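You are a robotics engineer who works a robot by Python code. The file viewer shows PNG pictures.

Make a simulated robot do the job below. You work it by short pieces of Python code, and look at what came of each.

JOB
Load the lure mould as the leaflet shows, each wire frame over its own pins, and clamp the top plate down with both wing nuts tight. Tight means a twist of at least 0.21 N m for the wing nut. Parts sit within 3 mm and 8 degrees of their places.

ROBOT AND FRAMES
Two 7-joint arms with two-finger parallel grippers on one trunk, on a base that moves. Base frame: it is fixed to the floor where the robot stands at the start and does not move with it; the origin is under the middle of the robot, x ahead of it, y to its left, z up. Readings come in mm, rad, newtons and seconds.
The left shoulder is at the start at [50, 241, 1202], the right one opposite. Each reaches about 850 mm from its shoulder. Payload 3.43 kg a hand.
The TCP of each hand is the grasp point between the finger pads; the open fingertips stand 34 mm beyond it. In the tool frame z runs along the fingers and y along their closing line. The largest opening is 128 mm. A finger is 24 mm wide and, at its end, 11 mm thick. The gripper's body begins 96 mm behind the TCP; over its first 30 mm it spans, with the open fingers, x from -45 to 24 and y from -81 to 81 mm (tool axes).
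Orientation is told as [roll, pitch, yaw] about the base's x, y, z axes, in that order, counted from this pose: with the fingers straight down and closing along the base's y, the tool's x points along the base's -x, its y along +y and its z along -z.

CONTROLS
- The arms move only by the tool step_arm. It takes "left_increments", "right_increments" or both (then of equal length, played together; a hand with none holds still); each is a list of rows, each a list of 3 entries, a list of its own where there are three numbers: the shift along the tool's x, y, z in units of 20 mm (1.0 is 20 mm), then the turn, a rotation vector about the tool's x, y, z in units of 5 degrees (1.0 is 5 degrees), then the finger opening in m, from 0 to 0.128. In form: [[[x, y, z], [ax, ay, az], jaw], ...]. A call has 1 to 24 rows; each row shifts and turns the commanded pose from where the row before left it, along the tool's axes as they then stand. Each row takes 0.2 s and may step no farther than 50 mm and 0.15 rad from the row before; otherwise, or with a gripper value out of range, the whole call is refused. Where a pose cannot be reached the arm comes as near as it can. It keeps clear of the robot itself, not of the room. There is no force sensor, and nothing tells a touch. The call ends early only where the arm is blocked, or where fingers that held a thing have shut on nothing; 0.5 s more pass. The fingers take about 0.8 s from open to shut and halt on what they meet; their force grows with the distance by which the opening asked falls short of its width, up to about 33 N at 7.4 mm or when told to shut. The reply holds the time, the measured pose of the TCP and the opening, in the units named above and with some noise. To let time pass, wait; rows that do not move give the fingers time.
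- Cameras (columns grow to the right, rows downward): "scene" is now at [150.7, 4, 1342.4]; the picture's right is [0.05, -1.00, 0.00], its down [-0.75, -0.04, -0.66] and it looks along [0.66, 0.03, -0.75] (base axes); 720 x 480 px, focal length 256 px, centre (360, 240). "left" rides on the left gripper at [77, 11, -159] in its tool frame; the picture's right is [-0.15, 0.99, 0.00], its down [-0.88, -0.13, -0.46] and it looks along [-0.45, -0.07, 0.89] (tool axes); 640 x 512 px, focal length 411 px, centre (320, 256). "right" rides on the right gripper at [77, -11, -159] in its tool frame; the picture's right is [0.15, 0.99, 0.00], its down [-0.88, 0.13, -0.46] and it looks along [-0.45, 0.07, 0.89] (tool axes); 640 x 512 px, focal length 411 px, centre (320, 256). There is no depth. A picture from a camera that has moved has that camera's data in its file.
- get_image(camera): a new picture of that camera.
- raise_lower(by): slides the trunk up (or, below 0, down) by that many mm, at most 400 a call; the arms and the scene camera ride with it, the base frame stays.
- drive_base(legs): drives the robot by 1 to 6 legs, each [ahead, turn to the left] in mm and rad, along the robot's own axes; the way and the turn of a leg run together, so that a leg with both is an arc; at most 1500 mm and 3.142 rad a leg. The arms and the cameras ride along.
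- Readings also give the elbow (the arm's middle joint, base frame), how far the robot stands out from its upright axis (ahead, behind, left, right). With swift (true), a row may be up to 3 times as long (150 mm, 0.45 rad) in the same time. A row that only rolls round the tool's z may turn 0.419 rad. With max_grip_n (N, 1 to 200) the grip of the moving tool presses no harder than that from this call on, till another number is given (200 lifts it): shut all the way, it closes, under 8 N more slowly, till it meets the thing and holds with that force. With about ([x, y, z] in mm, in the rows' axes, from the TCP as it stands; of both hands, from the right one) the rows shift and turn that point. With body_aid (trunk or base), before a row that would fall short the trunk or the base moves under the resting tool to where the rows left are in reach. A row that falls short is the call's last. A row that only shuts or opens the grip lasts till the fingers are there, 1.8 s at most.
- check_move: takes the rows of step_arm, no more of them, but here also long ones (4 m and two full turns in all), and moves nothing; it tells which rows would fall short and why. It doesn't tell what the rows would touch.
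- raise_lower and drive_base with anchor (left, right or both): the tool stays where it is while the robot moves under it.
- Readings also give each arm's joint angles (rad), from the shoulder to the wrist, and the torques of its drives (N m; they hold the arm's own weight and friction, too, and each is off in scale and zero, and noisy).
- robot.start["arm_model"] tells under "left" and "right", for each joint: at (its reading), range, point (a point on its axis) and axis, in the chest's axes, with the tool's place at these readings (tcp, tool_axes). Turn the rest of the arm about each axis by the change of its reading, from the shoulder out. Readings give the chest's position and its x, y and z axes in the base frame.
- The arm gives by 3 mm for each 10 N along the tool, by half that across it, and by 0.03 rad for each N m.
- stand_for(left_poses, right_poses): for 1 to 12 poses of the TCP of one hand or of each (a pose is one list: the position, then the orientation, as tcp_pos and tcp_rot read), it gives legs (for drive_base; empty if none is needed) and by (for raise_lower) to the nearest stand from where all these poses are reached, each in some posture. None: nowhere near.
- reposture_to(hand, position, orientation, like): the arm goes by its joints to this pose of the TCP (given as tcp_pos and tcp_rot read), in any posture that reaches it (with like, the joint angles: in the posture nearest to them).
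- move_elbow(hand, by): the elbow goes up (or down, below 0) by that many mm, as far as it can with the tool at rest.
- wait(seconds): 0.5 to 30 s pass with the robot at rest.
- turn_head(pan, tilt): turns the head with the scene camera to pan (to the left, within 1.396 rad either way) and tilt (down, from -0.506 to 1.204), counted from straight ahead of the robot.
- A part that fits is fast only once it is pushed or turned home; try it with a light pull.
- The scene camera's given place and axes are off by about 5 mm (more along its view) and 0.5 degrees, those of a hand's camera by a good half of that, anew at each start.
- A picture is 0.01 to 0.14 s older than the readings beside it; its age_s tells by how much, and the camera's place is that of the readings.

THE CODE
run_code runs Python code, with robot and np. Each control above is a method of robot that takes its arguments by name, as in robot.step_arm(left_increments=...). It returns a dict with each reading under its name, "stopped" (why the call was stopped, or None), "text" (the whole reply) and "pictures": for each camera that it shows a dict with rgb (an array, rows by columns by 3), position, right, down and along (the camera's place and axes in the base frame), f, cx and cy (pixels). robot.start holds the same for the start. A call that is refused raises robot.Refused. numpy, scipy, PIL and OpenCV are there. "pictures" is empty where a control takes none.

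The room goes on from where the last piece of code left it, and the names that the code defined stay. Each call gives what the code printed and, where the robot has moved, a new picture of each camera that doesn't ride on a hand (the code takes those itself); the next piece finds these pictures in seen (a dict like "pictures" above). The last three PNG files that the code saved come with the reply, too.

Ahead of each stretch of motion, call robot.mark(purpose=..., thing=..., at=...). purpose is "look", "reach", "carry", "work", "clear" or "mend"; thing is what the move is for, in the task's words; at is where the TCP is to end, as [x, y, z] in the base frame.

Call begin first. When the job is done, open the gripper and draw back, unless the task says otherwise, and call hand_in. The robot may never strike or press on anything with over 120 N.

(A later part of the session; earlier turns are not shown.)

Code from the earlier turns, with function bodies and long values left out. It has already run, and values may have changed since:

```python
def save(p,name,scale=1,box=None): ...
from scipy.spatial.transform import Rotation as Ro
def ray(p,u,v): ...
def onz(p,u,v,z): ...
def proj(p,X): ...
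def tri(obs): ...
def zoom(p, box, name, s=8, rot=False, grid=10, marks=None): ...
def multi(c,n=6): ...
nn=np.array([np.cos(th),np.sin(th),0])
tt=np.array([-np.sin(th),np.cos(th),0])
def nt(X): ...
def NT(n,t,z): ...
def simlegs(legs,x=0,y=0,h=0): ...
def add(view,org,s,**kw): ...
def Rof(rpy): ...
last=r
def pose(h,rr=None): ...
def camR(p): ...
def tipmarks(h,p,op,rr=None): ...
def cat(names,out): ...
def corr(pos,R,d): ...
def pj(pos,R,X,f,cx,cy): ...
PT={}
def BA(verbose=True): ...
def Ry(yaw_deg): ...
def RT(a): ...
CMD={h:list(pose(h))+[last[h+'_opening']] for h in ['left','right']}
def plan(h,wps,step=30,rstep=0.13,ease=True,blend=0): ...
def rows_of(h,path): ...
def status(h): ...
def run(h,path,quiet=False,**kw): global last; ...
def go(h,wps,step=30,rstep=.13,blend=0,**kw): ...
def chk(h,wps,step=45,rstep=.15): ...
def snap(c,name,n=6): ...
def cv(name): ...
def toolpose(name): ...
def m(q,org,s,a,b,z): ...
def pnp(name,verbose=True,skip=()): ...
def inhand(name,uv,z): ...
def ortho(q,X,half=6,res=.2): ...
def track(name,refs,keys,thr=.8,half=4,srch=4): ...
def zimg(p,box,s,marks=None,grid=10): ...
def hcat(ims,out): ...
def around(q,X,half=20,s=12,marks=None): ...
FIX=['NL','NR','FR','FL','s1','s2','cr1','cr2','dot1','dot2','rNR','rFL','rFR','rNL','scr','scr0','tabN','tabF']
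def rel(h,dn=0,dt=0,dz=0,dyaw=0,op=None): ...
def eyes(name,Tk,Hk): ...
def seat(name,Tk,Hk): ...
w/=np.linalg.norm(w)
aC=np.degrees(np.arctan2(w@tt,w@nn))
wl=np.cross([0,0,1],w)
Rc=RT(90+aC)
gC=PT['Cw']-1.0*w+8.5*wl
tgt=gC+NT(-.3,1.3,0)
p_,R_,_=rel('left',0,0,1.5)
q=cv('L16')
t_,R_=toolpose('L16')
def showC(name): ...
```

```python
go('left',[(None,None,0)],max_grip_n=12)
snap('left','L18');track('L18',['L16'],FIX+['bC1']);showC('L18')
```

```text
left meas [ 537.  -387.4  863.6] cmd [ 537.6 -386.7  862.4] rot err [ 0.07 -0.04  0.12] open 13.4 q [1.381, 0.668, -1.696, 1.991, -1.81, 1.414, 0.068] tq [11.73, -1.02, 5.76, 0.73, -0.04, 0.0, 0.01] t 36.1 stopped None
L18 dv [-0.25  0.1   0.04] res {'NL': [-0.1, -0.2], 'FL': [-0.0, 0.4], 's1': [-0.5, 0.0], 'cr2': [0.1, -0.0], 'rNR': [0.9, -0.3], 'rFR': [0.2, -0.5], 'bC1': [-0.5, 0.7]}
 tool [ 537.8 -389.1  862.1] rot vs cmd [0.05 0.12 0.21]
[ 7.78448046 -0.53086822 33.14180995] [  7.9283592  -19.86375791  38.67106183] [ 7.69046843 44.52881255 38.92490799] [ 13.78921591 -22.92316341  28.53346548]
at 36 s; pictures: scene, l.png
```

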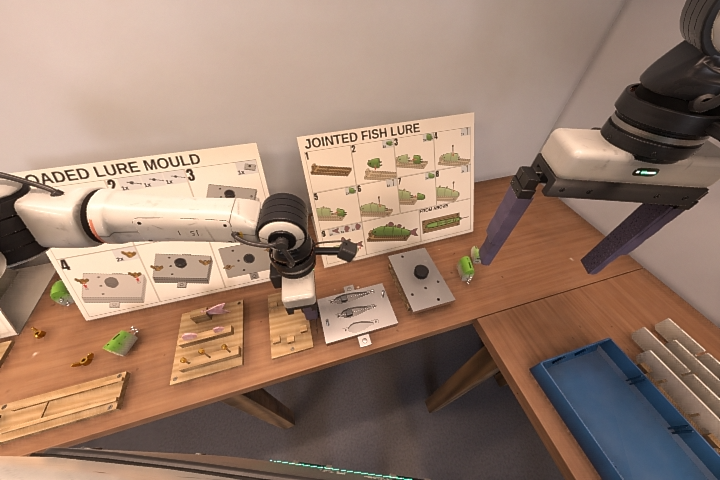

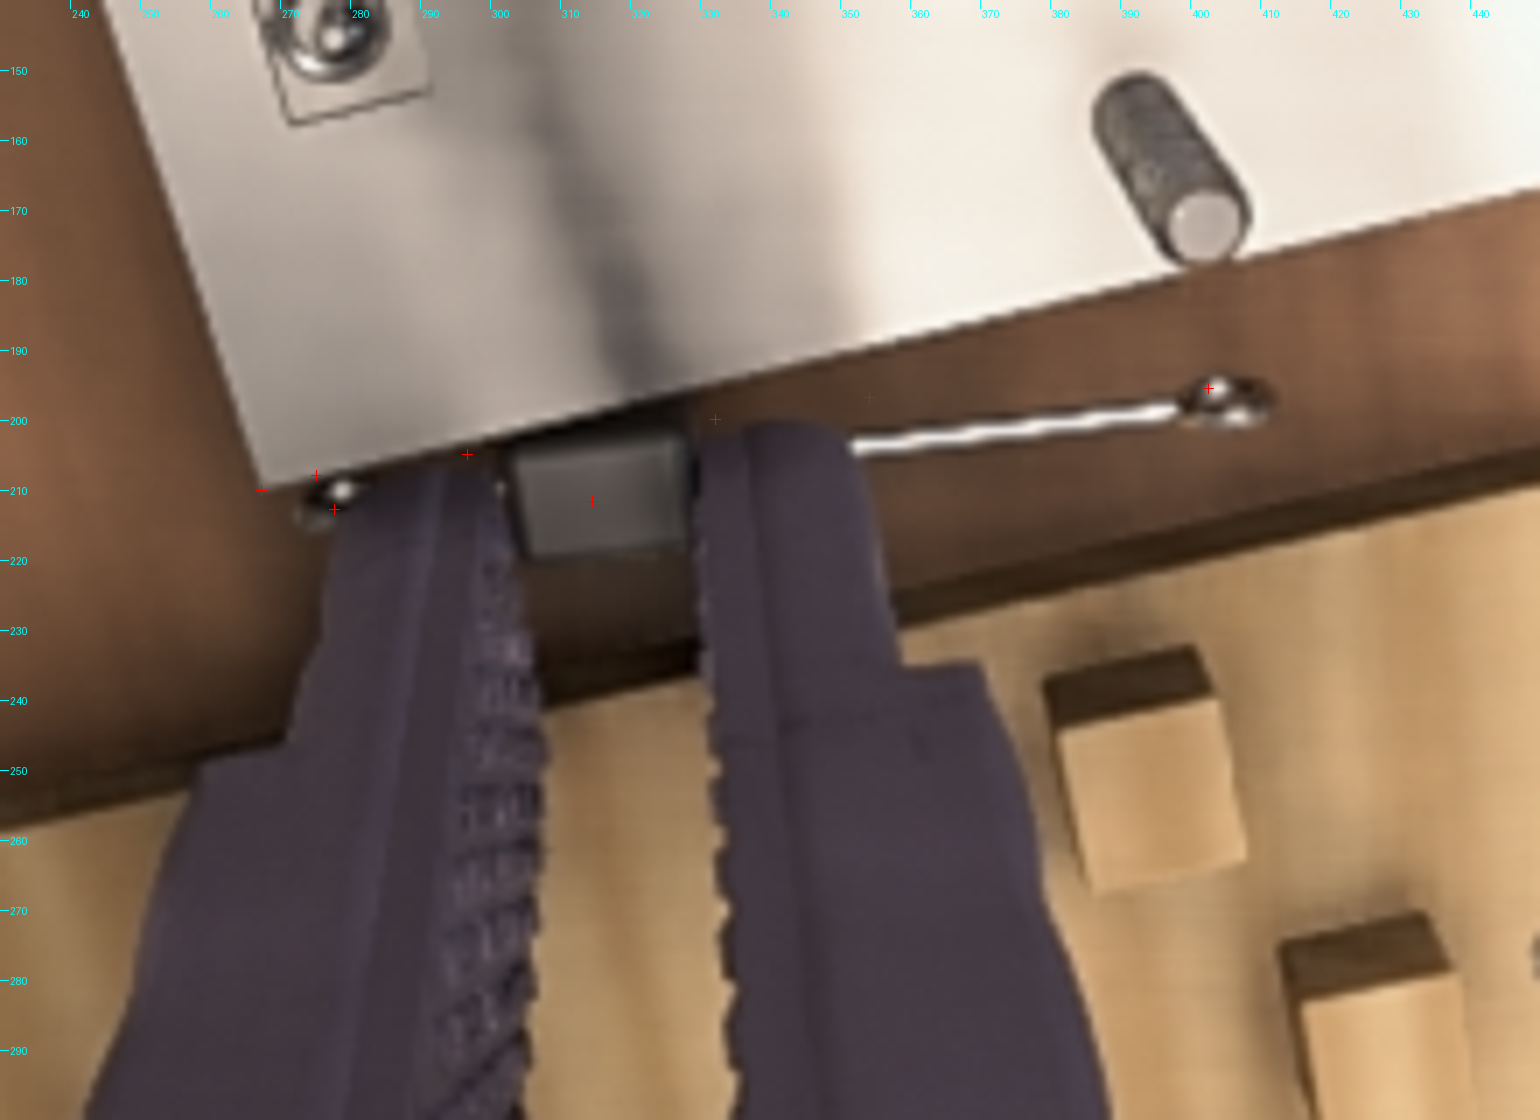

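```python
eT=inhand('L18',(405,197.2),824.3);eH=inhand('L18',(278.7,212),823.3);print(eT,eH,np.linalg.norm(eT-eH))
def lean(a,yaw=90): return Ro.from_rotvec(nn*np.radians(a)).as_matrix()@RT(yaw)
Rg=lean(32)
mid=(eT+eH)/2
M=NT(534.9,-365.2,843)
tgt=M-Rg@mid+NT(-.3,2,0)
p0=CMD['left'][0]
wps=[(p0+NT(0,2,22),None,None),(NT(531,-376,853)-lean(16,87)@mid+NT(-.3,2,0),lean(16,87),None),(tgt+[0,0,8],Rg,None),(tgt,Rg,None)]
chk('left',wps)
robot.mark(purpose="carry",thing="short wire frame",at=(tgt-[0,0,4]).tolist())
go('left',wps,step=8,rstep=.09,blend=.7)
snap('left','L19');track('L19',['L16','L10','L3'],FIX)
q=cv('L19');t_,R_=toolpose('L19')
print(nt(t_+R_@eT),nt(t_+R_@eH))
zoom(q,(200,100,480,300),'l.png',5,marks=[proj(q,PT[k]) for k in ['bC1','bC2','FL','NL','s1']]+[proj(q,t_+R_@e) for e in (eT,eH)])
```

```text
[ 7.02585454 45.46762258 37.87310367] [  8.23981294 -19.31223773  38.75594206] 64.79724840363215
every row is in reach
left meas [ 547.7 -377.5  880.2] cmd [ 547.7 -377.   879.5] rot err [-0.05  0.19  0.23] open 13.4 q [1.534, 0.251, -1.929, 1.581, -1.525, 1.756, 0.154] tq [13.79, -1.16, 5.52, -0.32, -0.02, 0.54, -0.04] t 38.9 stopped None
L19 dv [-0.22 -0.53 -0.73] res {'NL': [-0.2, -0.3], 'FL': [-0.3, 0.5], 'cr2': [-0.0, 0.2], 'dot2': [0.1, 0.3], 'rNR': [0.5, -0.5], 'rFL': [-0.1, -0.1], 'rFR': [0.3, -0.5], 'rNL': [-0.3, 0.6]}
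 tool [ 547.7 -379.3  878.8] rot vs cmd [-0.04  0.07  0.25]
[ 502.1 -365.3  843. ] [ 566.9 -365.6  841.5]
at 39 s; pictures: scene, l.png
```

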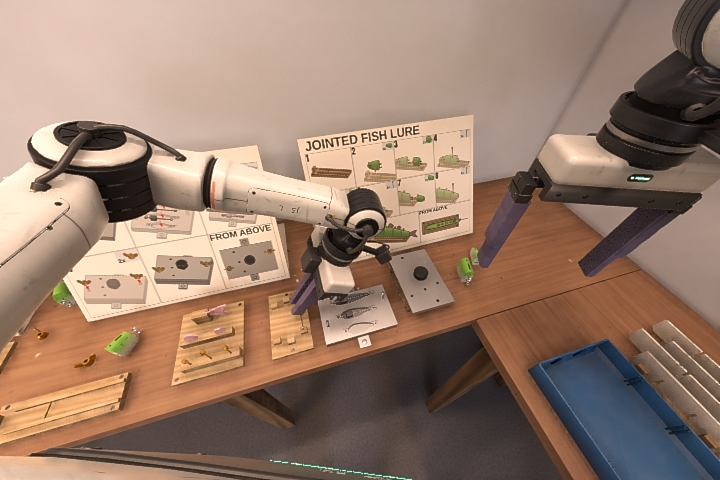

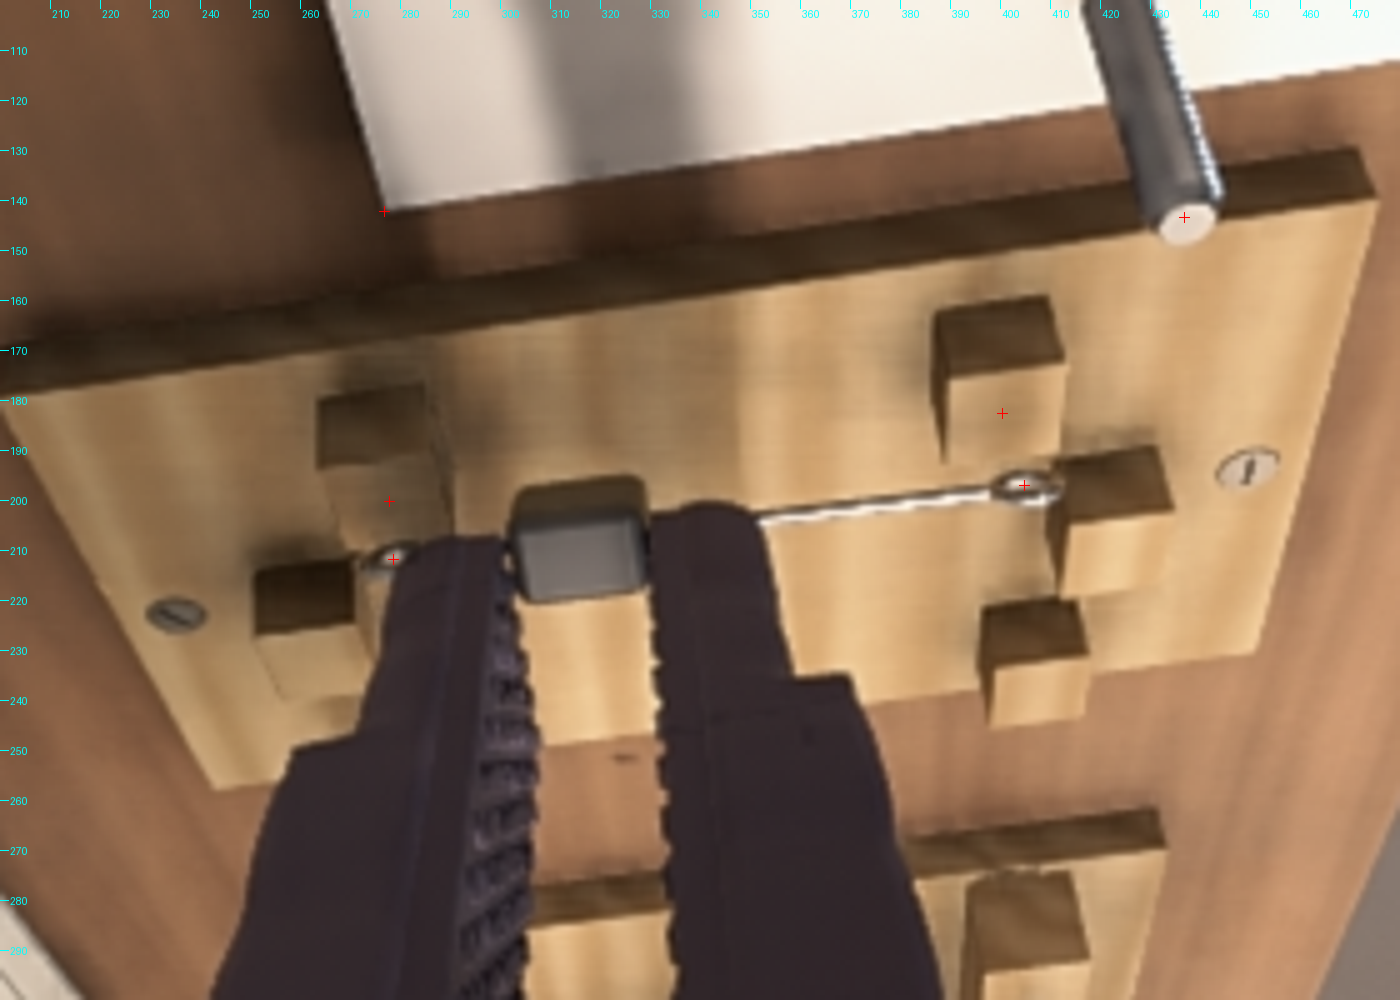

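```python
print(last['chest position'],last['robot x, y, heading'])
p_,R_,_=rel('left',-.3,0,-3.4)
R_=Ro.from_rotvec(tt*np.radians(-.8)).as_matrix()@R_
run('left',[(p_,R_,0)])
robot.mark(purpose="clear",thing="short wire frame",at=(p_+[0,0,14]).tolist())
run('left',[(p_,R_,17),(p_,R_,17),(p_+[0,0,4],R_,17),(p_+[0,0,14],R_,17)])
snap('left','L20');track('L20',['L16','L10','L3'],FIX)
q=cv('L20');zoom(q,(200,100,480,300),'l.png',5,marks=[proj(q,PT[k]) for k in ['bC1','bC2','FL','NL','s1']])
```

```text
[256.4, -294.8, 1206.8] [254.4, -294.4, -0.01]
left meas [ 546.9 -377.3  878.1] cmd [ 547.4 -377.   876.1] rot err [-0.26  0.13  0.49] open 13.4 q [1.531, 0.251, -1.934, 1.59, -1.538, 1.749, 0.169] tq [13.66, -1.92, 4.84, -0.66, -0.24, 0.08, -0.02] t 39.3 stopped None
left meas [ 547.1 -378.1  891.3] cmd [ 547.4 -377.   890.1] rot err [-0.1  -0.12  0.25] open 17.4 q [1.553, 0.255, -1.918, 1.6, -1.518, 1.77, 0.171] tq [13.4, -1.49, 5.32, -0.91, 0.09, 0.67, -0.05] t 40.5 stopped None
L20 dv [ 0.19 -0.3  -0.33] res {'NL': [-0.2, -0.3], 'FL': [-0.2, 0.4], 'cr2': [-0.1, 0.3], 'dot2': [-0.1, 0.3], 'rNR': [0.6, -0.5], 'rFL': [0.1, -0.1], 'rFR': [0.3, -0.5], 'rNL': [-0.3, 0.6]}
 tool [ 548.  -380.8  889.5] rot vs cmd [-0.22 -0.1   0.24]
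at 41 s; pictures: scene, l.png
```

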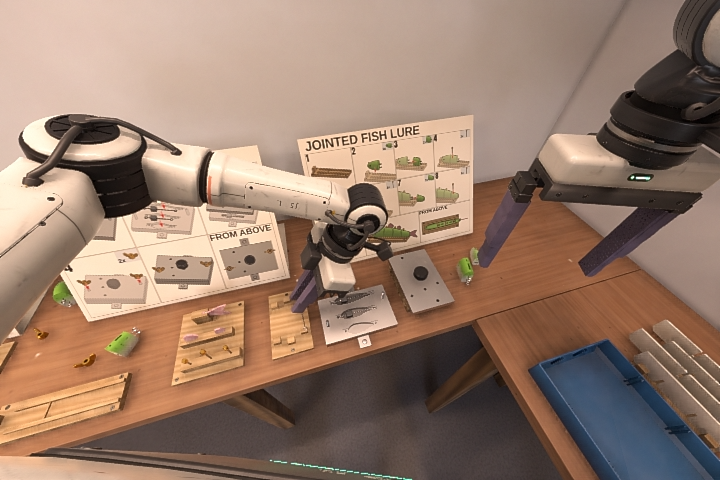

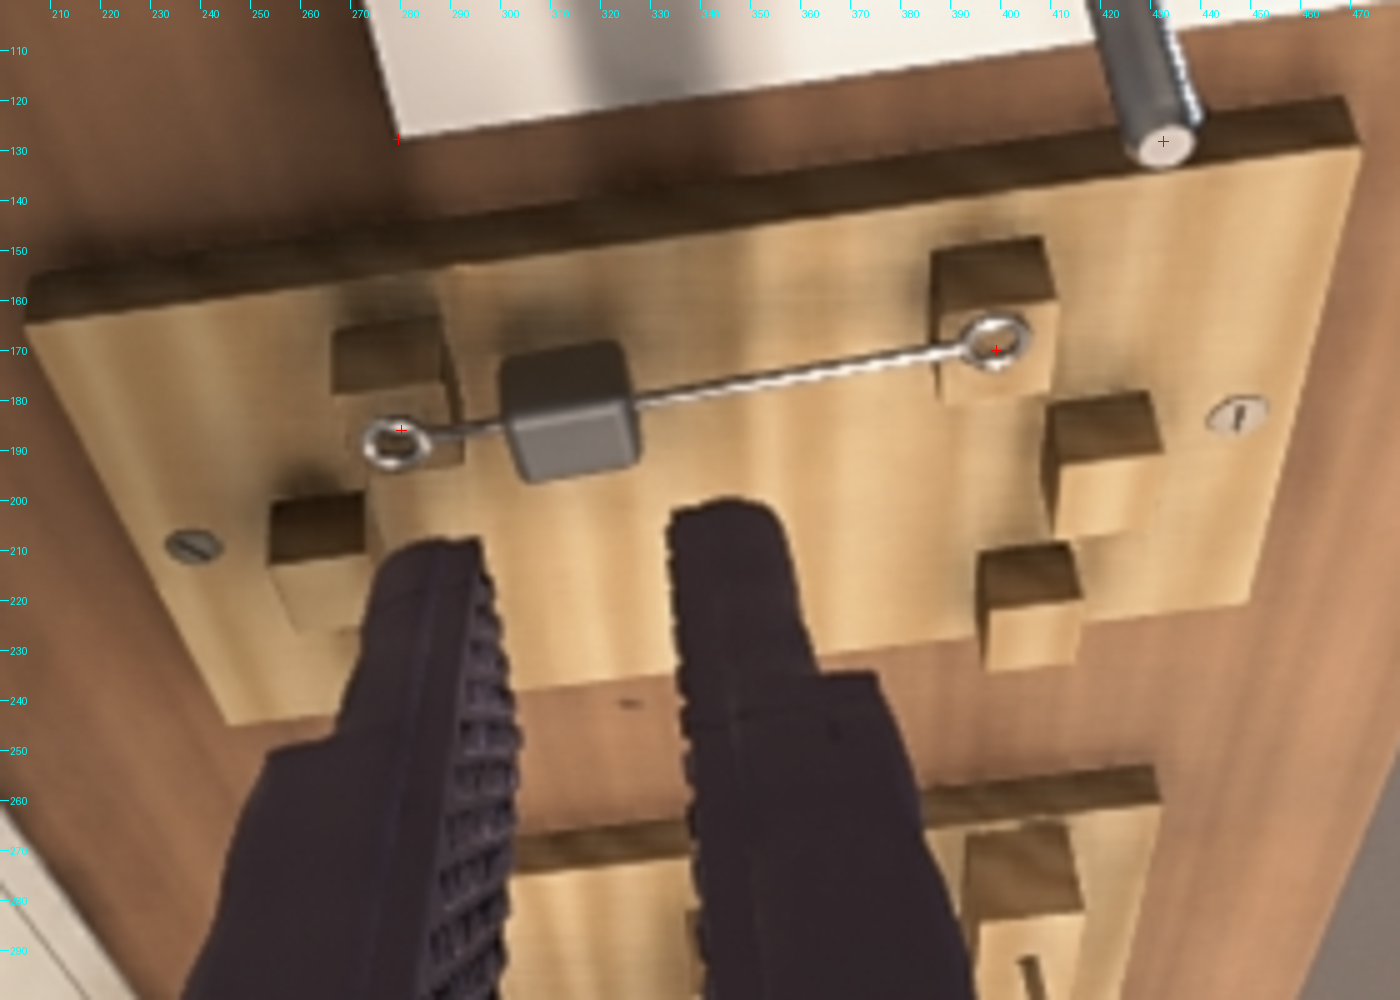

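```python
Hc=onz(q,200+396/5,100+442/5,835.8);Tc=onz(q,200+995/5,100+341/5,835.8)
w=Hc-Tc;print(nt(Hc),nt(Tc),np.linalg.norm(w));w/=np.linalg.norm(w);aC=np.degrees(np.arctan2(w@tt,w@nn))
Wc=(Hc+Tc)/2+12.8*w;print(nt(Wc),aC)
tgt=Wc+NT(-.5,.2,0);tgt[2]=880
robot.mark(purpose="reach",thing="short wire frame",at=(tgt-[0,0,9]).tolist())
go('left',[((tgt+CMD['left'][0])/2+[0,0,12],lean(15,45),20),(tgt+[0,0,12],RT(aC),22),(tgt,RT(aC),22)],step=10,rstep=.14,blend=.7)
snap('left','L21');track('L21',['L3','L4'],FIX)
q=cv('L21');t_,R_=toolpose('L21');zoom(q,(220,60,420,310),'l.png',5,marks=[proj(q,X) for X in (Hc,Tc,Wc+[0,0,4.5])])
print(nt(Wc-t_))
```

```text
[ 567.6 -366.3  835.8] [ 503.4 -369.8  835.8] 64.28859065048196
[ 548.3 -367.3  835.8] 3.1870911137354776
left meas [ 547.9 -366.7  881.5] cmd [ 547.8 -367.1  880. ] rot err [-0.08  0.03  0.12] open 20.3 q [1.545, 0.726, -1.845, 2.025, -1.719, 1.316, -1.377] tq [11.37, -0.97, 5.76, 0.22, -0.03, 0.03, 0.05] t 43.8 stopped None
L21 dv [-0.69  0.09  0.24] res {'NL': [-0.5, -0.3], 'FL': [-0.2, -0.1], 'cr1': [-0.4, -0.2], 'cr2': [-0.2, -0.4], 'rNR': [-0.3, 0.8], 'rFL': [-0.1, -0.2], 'rNL': [0.4, -0.1], 'scr0': [0.1, -0.0], 'tabF': [1.0, 0.5]}
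 tool [ 547.1 -368.2  880.7] rot vs cmd [-0.16 -0.    0.18]
[  1.2   0.8 -44.9]
at 44 s; pictures: scene, l.png
```

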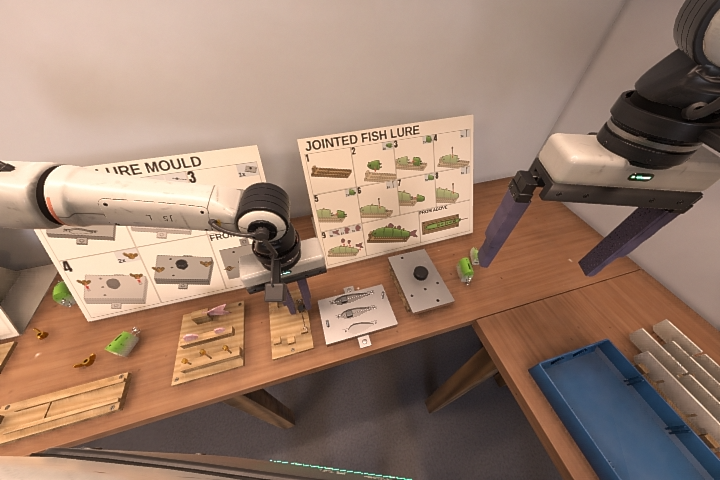

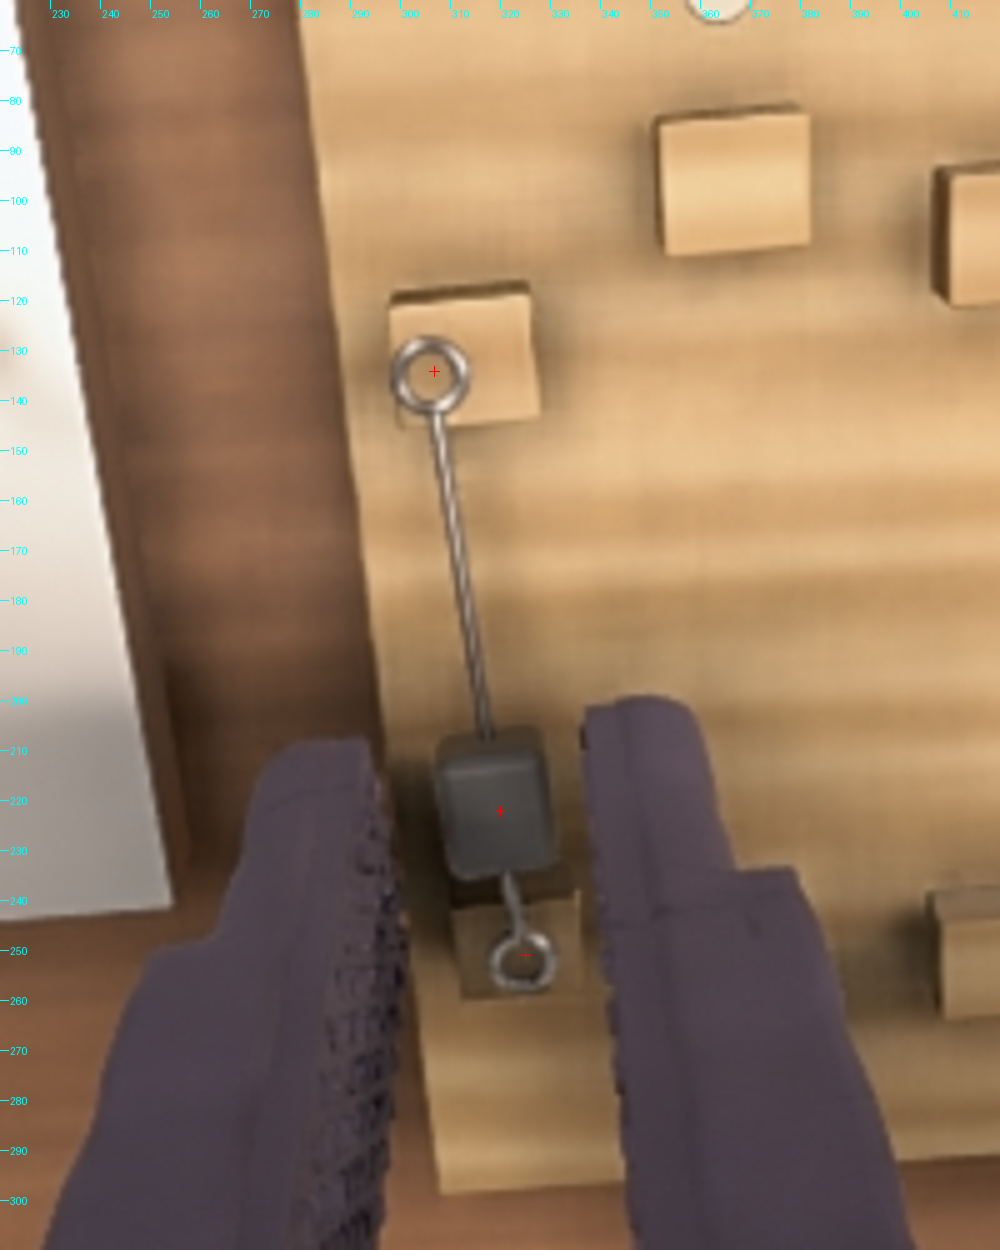

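```python
go('left',[rel('left',0,.4,-9.9,0,20.3)],step=14)
go('left',[(None,None,0)],max_grip_n=16)
snap('left','L22');track('L22',['L21'],FIX)
q=cv('L22');zoom(q,(260,100,360,300),'l.png',6)
```

```text
left meas [ 544.7 -367.4  870.7] cmd [ 547.8 -366.7  870.1] rot err [0.   0.13 0.24] open 20.3 q [1.524, 0.721, -1.857, 2.016, -1.744, 1.302, -1.374] tq [11.38, -1.67, 5.35, 0.01, -0.09, -0.08, -0.04] t 44.4 stopped None
left meas [ 544.7 -367.4  870.6] cmd [ 547.8 -366.7  870.1] rot err [0.   0.13 0.24] open 11.3 q [1.524, 0.721, -1.857, 2.016, -1.744, 1.302, -1.374] tq [11.78, -1.39, 5.76, 0.17, -0.03, 0.01, 0.0] t 45.4 stopped None
L22 dv [ 0.06 -0.28  0.26] res {'NL': [-0.3, -0.4], 'FL': [-0.1, -0.1], 'cr1': [-0.5, -0.2], 'cr2': [-0.2, -0.4], 'rNR': [-0.4, 0.7], 'rFL': [0.1, -0.3], 'rNL': [0.3, 0.1], 'scr0': [0.2, -0.0], 'tabF': [1.0, 0.5]}
 tool [ 546.4 -367.9  869.9] rot vs cmd [-0.1   0.18  0.25]
at 45 s; pictures: scene, l.png
```

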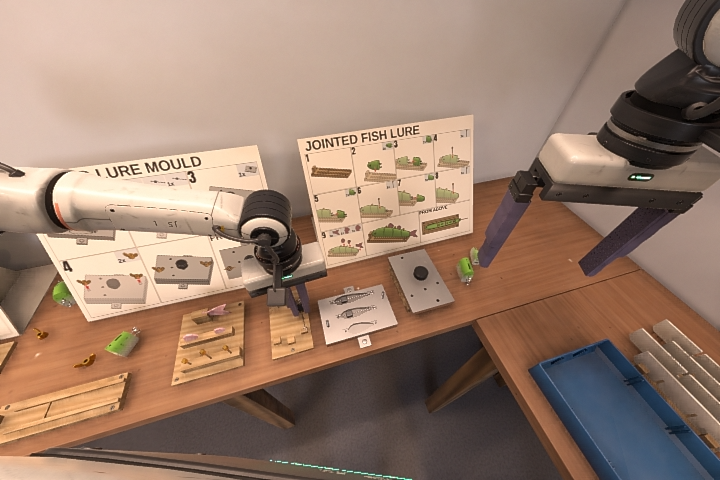

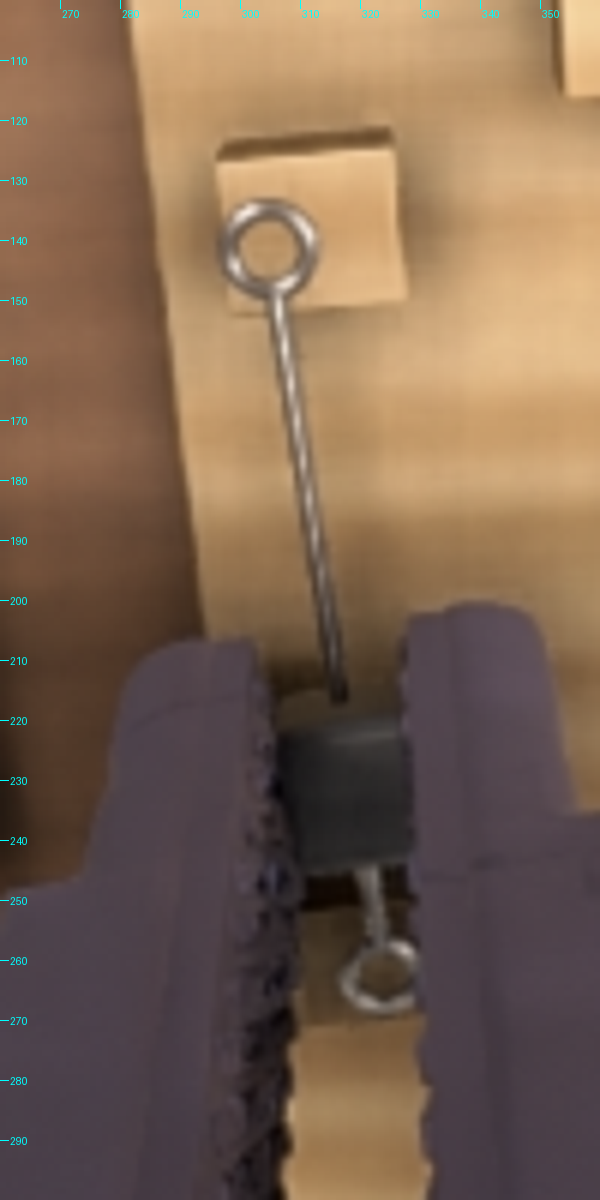

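```python
eT=inhand('L22',(260+269/6,100+248/6),836);eH=inhand('L22',(260+383/6,100+976/6),836)
print(eT,eH,np.linalg.norm(eT-eH),nt(PT['H1']),nt(PT['T1']))
Rg=RT(89.9)
tgt=(PT['T1']+PT['H1'])/2-Rg@(eT+eH)/2+NT(.5,1.6,0);tgt[2]=873.3
robot.mark(purpose="carry",thing="short wire frame",at=(tgt-[0,0,4]).tolist())
go('left',[(NT(547,-367,915),RT(5),None),(NT(515,-420,925),RT(48),None),(tgt+[0,0,38],Rg,None),(tgt,Rg,None)],step=18,rstep=.145,blend=1.0)
print(last['chest position'])
snap('left','L23');track('L23',['L5'],FIX);eyes('L23','T1','H1')
```

```text
[42.60354592  0.20365466 34.02102988] [-21.9198577   -0.15294532  33.79052895] 64.52480072923389 [ 475.9 -448.2  833.6] [ 475.8 -512.4  833.6]
left meas [ 473.5 -469.5  873.1] cmd [ 476.4 -468.3  873.3] rot err [-0.22  0.1   0.1 ] open 11.3 q [1.475, 0.349, -1.789, 1.927, -1.744, 1.365, 0.419] tq [12.35, -1.41, 5.83, 0.51, -0.13, -0.08, 0.04] t 49.0 stopped None
[255.6, -294.9, 1205.8]
L23 dv [-0.43  0.52  0.92] res {'FR': [0.0, -0.1], 's2': [0.1, 0.1], 'cr1': [0.0, 0.1], 'cr2': [-0.1, 0.0], 'tabN': [-0.2, -0.0], 'tabF': [0.1, -0.1]}
 tool [ 473.7 -471.2  872.2] rot vs cmd [-0.29  0.16  0.18]
tail [ 473.4 -513.9  838.3] need [ 2.4  1.6 -4.7] head [ 473.7 -449.4  838.3] need [ 2.2  1.2 -4.7]
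at 49 s; pictures: scene, l.png
```

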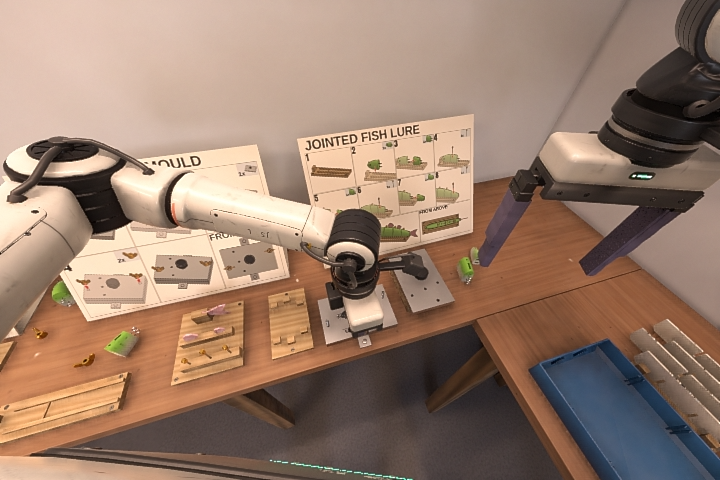

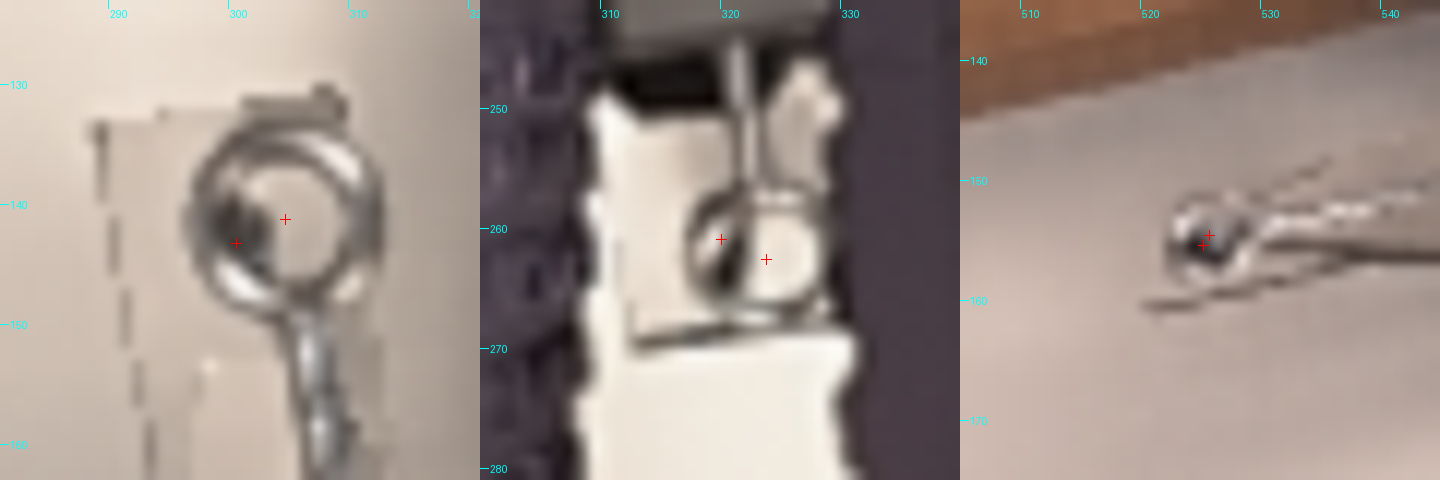

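```python
go('left',[rel('left',2.2,1.3,0,.1)])
snap('left','L24');track('L24',['L5'],FIX);eyes('L24','T1','H1')
```

```text
left meas [ 476.2 -468.4  873.9] cmd [ 478.6 -467.   873.3] rot err [ 0.06  0.15 -0.12] open 11.3 q [1.478, 0.353, -1.789, 1.92, -1.738, 1.368, 0.407] tq [12.84, -1.76, 5.7, -0.08, 0.01, 0.11, 0.06] t 49.9 stopped None
L24 dv [0.36 0.19 0.72] res {'FR': [0.0, 0.0], 's2': [0.1, 0.0], 'cr1': [0.0, 0.1], 'cr2': [-0.0, 0.1], 'tabN': [-0.2, -0.2], 'tabF': [0.0, -0.0]}
 tool [ 477.3 -469.7  872.9] rot vs cmd [-0.05  0.19 -0.08]
tail [ 477.  -512.3  838.8] need [-1.1 -0.1 -5.2] head [ 477.4 -447.8  839.1] need [-1.6 -0.5 -5.5]
at 50 s; pictures: scene, l.png
```

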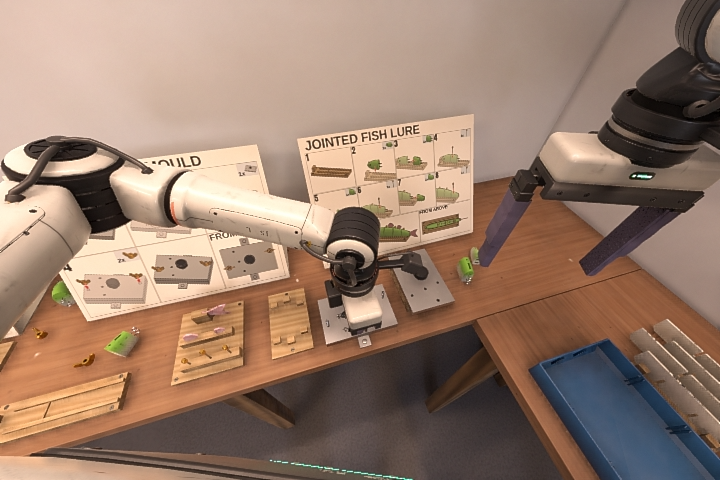

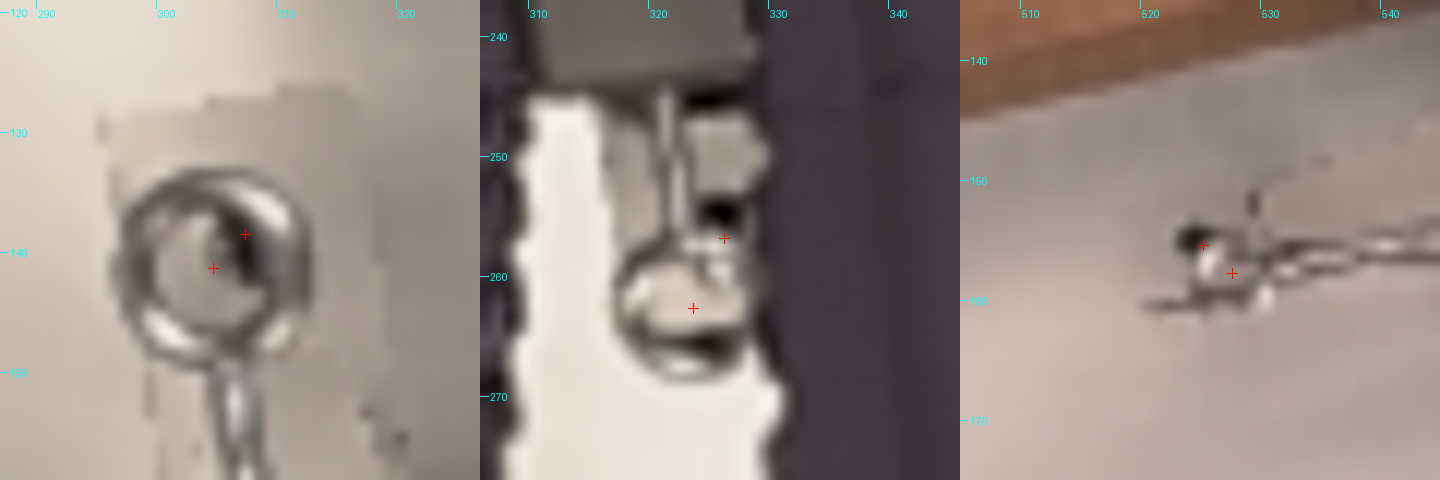

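```python
go('left',[rel('left',-.9,-.1,-3.0,.1)])
snap('left','L25');track('L25',['L5'],FIX);eyes('L25','T1','H1')
```

```text
left meas [ 476.8 -468.6  872.2] cmd [ 477.7 -467.1  870.3] rot err [ 0.12  0.17 -0.22] open 11.3 q [1.475, 0.351, -1.792, 1.916, -1.742, 1.367, 0.407] tq [12.07, -2.18, 5.97, 0.03, -0.11, -0.06, -0.03] t 50.3 stopped None
L25 dv [-0.81  0.32 -0.14] res {'FR': [-0.1, -0.0], 's2': [-0.1, 0.1], 'cr1': [-0.0, 0.0], 'cr2': [0.0, 0.1], 'tabN': [-0.1, -0.1], 'tabF': [0.2, -0.0]}
 tool [ 477.4 -469.7  870.4] rot vs cmd [ 0.16  0.1  -0.15]
tail [ 477.1 -512.2  836.3] need [-1.3 -0.2 -2.6] head [ 477.5 -447.6  836.7] need [-1.7 -0.6 -3.1]
at 50 s; pictures: scene, l.png
```

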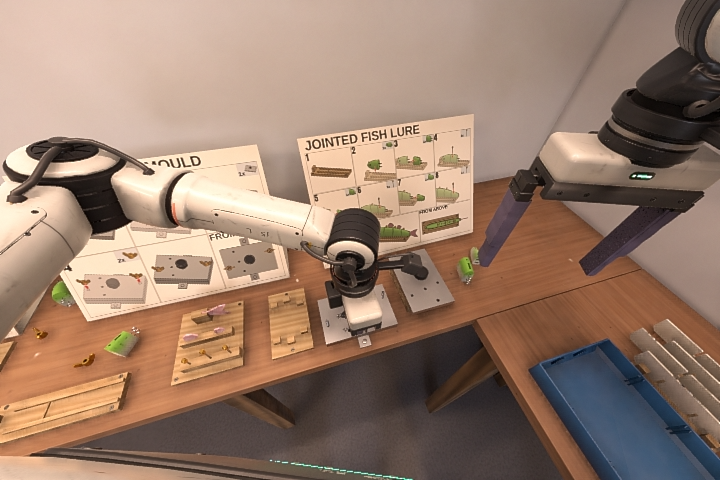

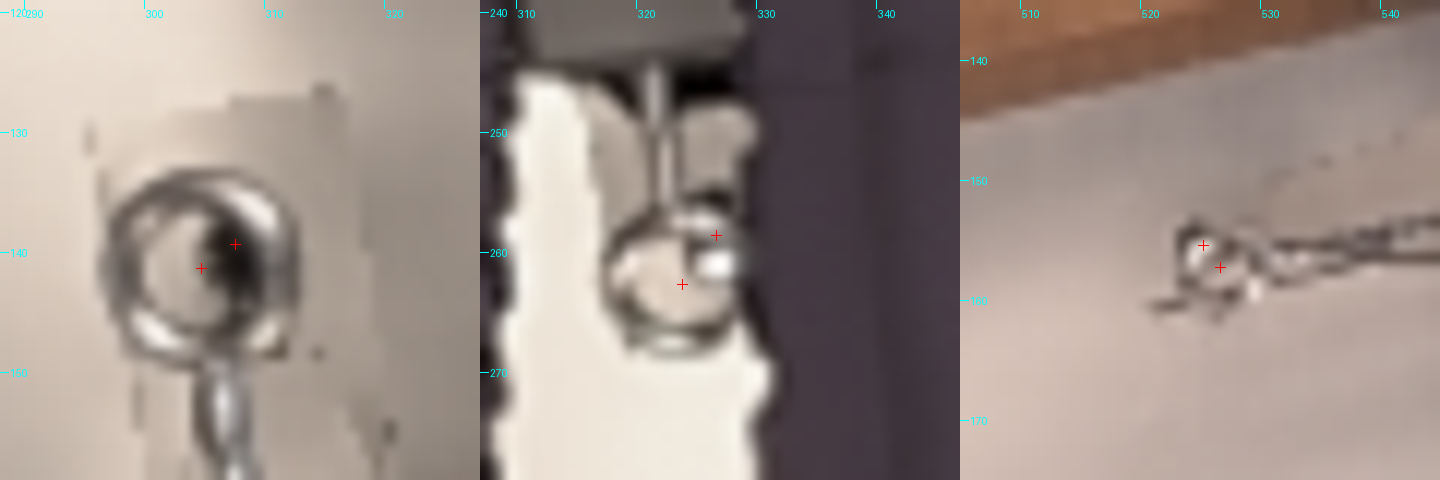

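```python
go('left',[rel('left',-1.3,-.3,-1.0,.15)])
snap('left','L26');track('L26',['L5'],FIX);eyes('L26','T1','H1')
```

```text
left meas [ 475.8 -469.6  870.2] cmd [ 476.4 -467.4  869.3] rot err [0.15 0.24 0.21] open 11.3 q [1.47, 0.347, -1.794, 1.916, -1.747, 1.365, 0.419] tq [12.31, -1.24, 6.03, 0.35, -0.05, 0.01, -0.05] t 50.9 stopped None
L26 dv [-0.48  0.07  0.64] res {'FR': [-0.1, -0.1], 's2': [0.0, 0.2], 'cr1': [0.1, -0.0], 'cr2': [-0.1, -0.0], 'tabN': [-0.1, 0.0], 'tabF': [0.2, -0.1]}
 tool [ 476.1 -470.5  868.8] rot vs cmd [0.19 0.09 0.24]
tail [ 476.2 -513.   834.6] need [-0.4  0.6 -0.9] head [ 476.  -448.4  835. ] need [-0.2  0.2 -1.5]
at 51 s; pictures: scene, l.png
```

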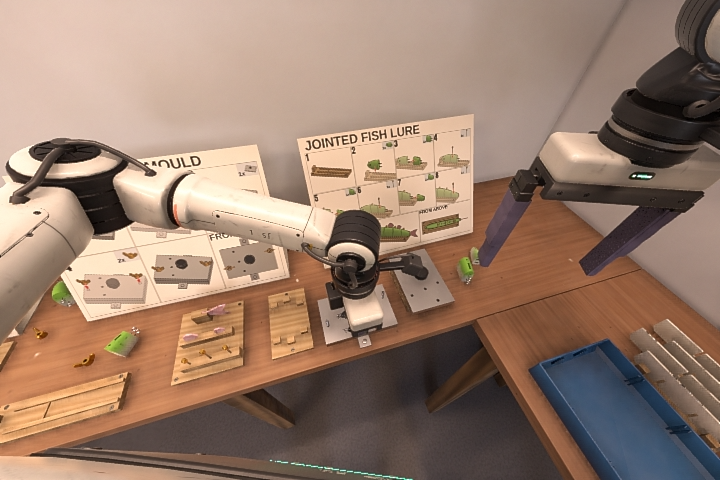

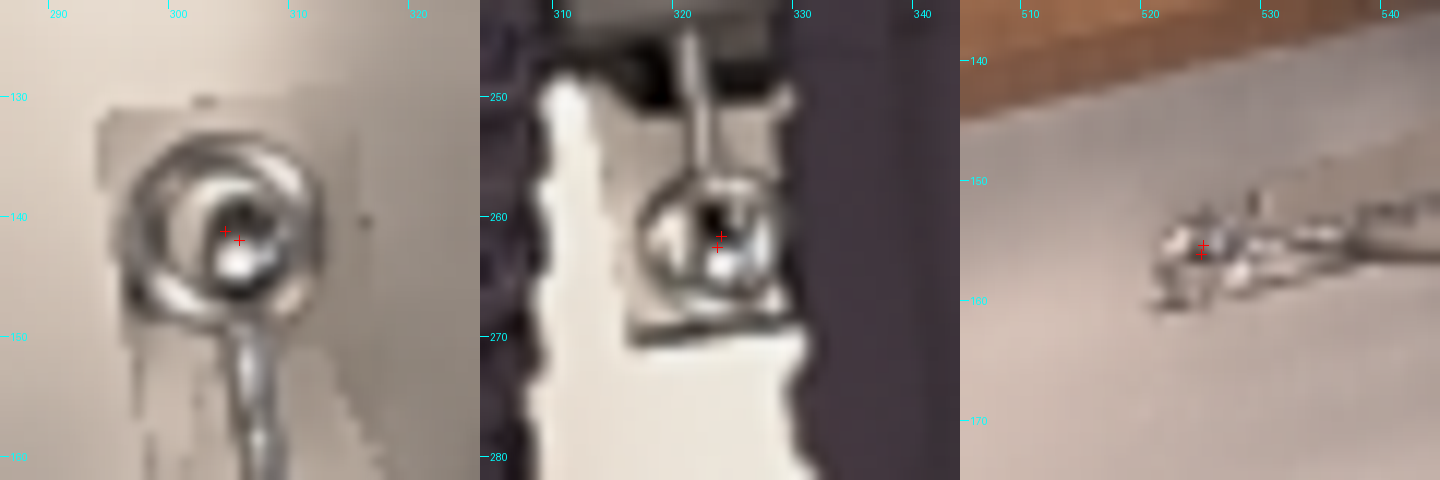

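```python
robot.mark(purpose="clear",thing="short wire frame",at=(CMD['left'][0]+[0,0,60]).tolist())
p_,R_,_=rel('left',0,0,0)
run('left',[(p_,R_,19),(p_,R_,19),(p_+[0,0,8],R_,19),(p_+[0,0,25],R_,30),(p_+[0,0,45],R_,40),(p_+[0,0,60],R_,40)])
snap('left','L27');track('L27',['L5'],FIX)
snap('right','R27');track('R27',['R2'],FIX)
zoom(cv('L27'),(150,20,420,300),'l.png',5)
zoom(cv('R27'),(335,150,520,330),'r.png',7)
zoom(cv('L2'),(40,120,230,280),'s.png',7)
```

```text
left meas [ 474.4 -470.1  932. ] cmd [ 476.4 -467.4  929.3] rot err [0.09 0.1  0.09] open 40.3 q [1.597, 0.365, -1.714, 1.967, -1.599, 1.44, 0.426] tq [12.25, -2.04, 6.21, -0.26, 0.05, 0.09, 0.03] t 52.8 stopped None
L27 dv [-0.04 -0.45  0.53] res {'NL': [0.1, -0.3], 'FR': [0.1, 0.0], 's2': [0.0, 0.0], 'cr1': [-0.0, 0.0], 'cr2': [-0.1, 0.0], 'rNR': [-0.1, 0.2], 'tabN': [-0.2, -0.1], 'tabF': [0.2, 0.0]}
 tool [ 475.5 -470.3  930.7] rot vs cmd [-0.01  0.03  0.2 ]
R27 dv [-0.26  0.32  0.08] res {'NR': [-0.1, -0.1], 'FR': [0.2, -0.5], 's2': [-0.0, 0.4], 'cr1': [-0.0, 0.1], 'cr2': [-0.0, -0.2], 'dot1': [0.1, -0.1], 'tabN': [-0.3, -0.1], 'tabF': [0.1, 0.5]}
 tool [ 407.8 -710.8 1089.2] rot vs cmd [ 0.   -0.17 -0.02]
at 53 s; pictures: scene, l.png, r.png, s.png
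```

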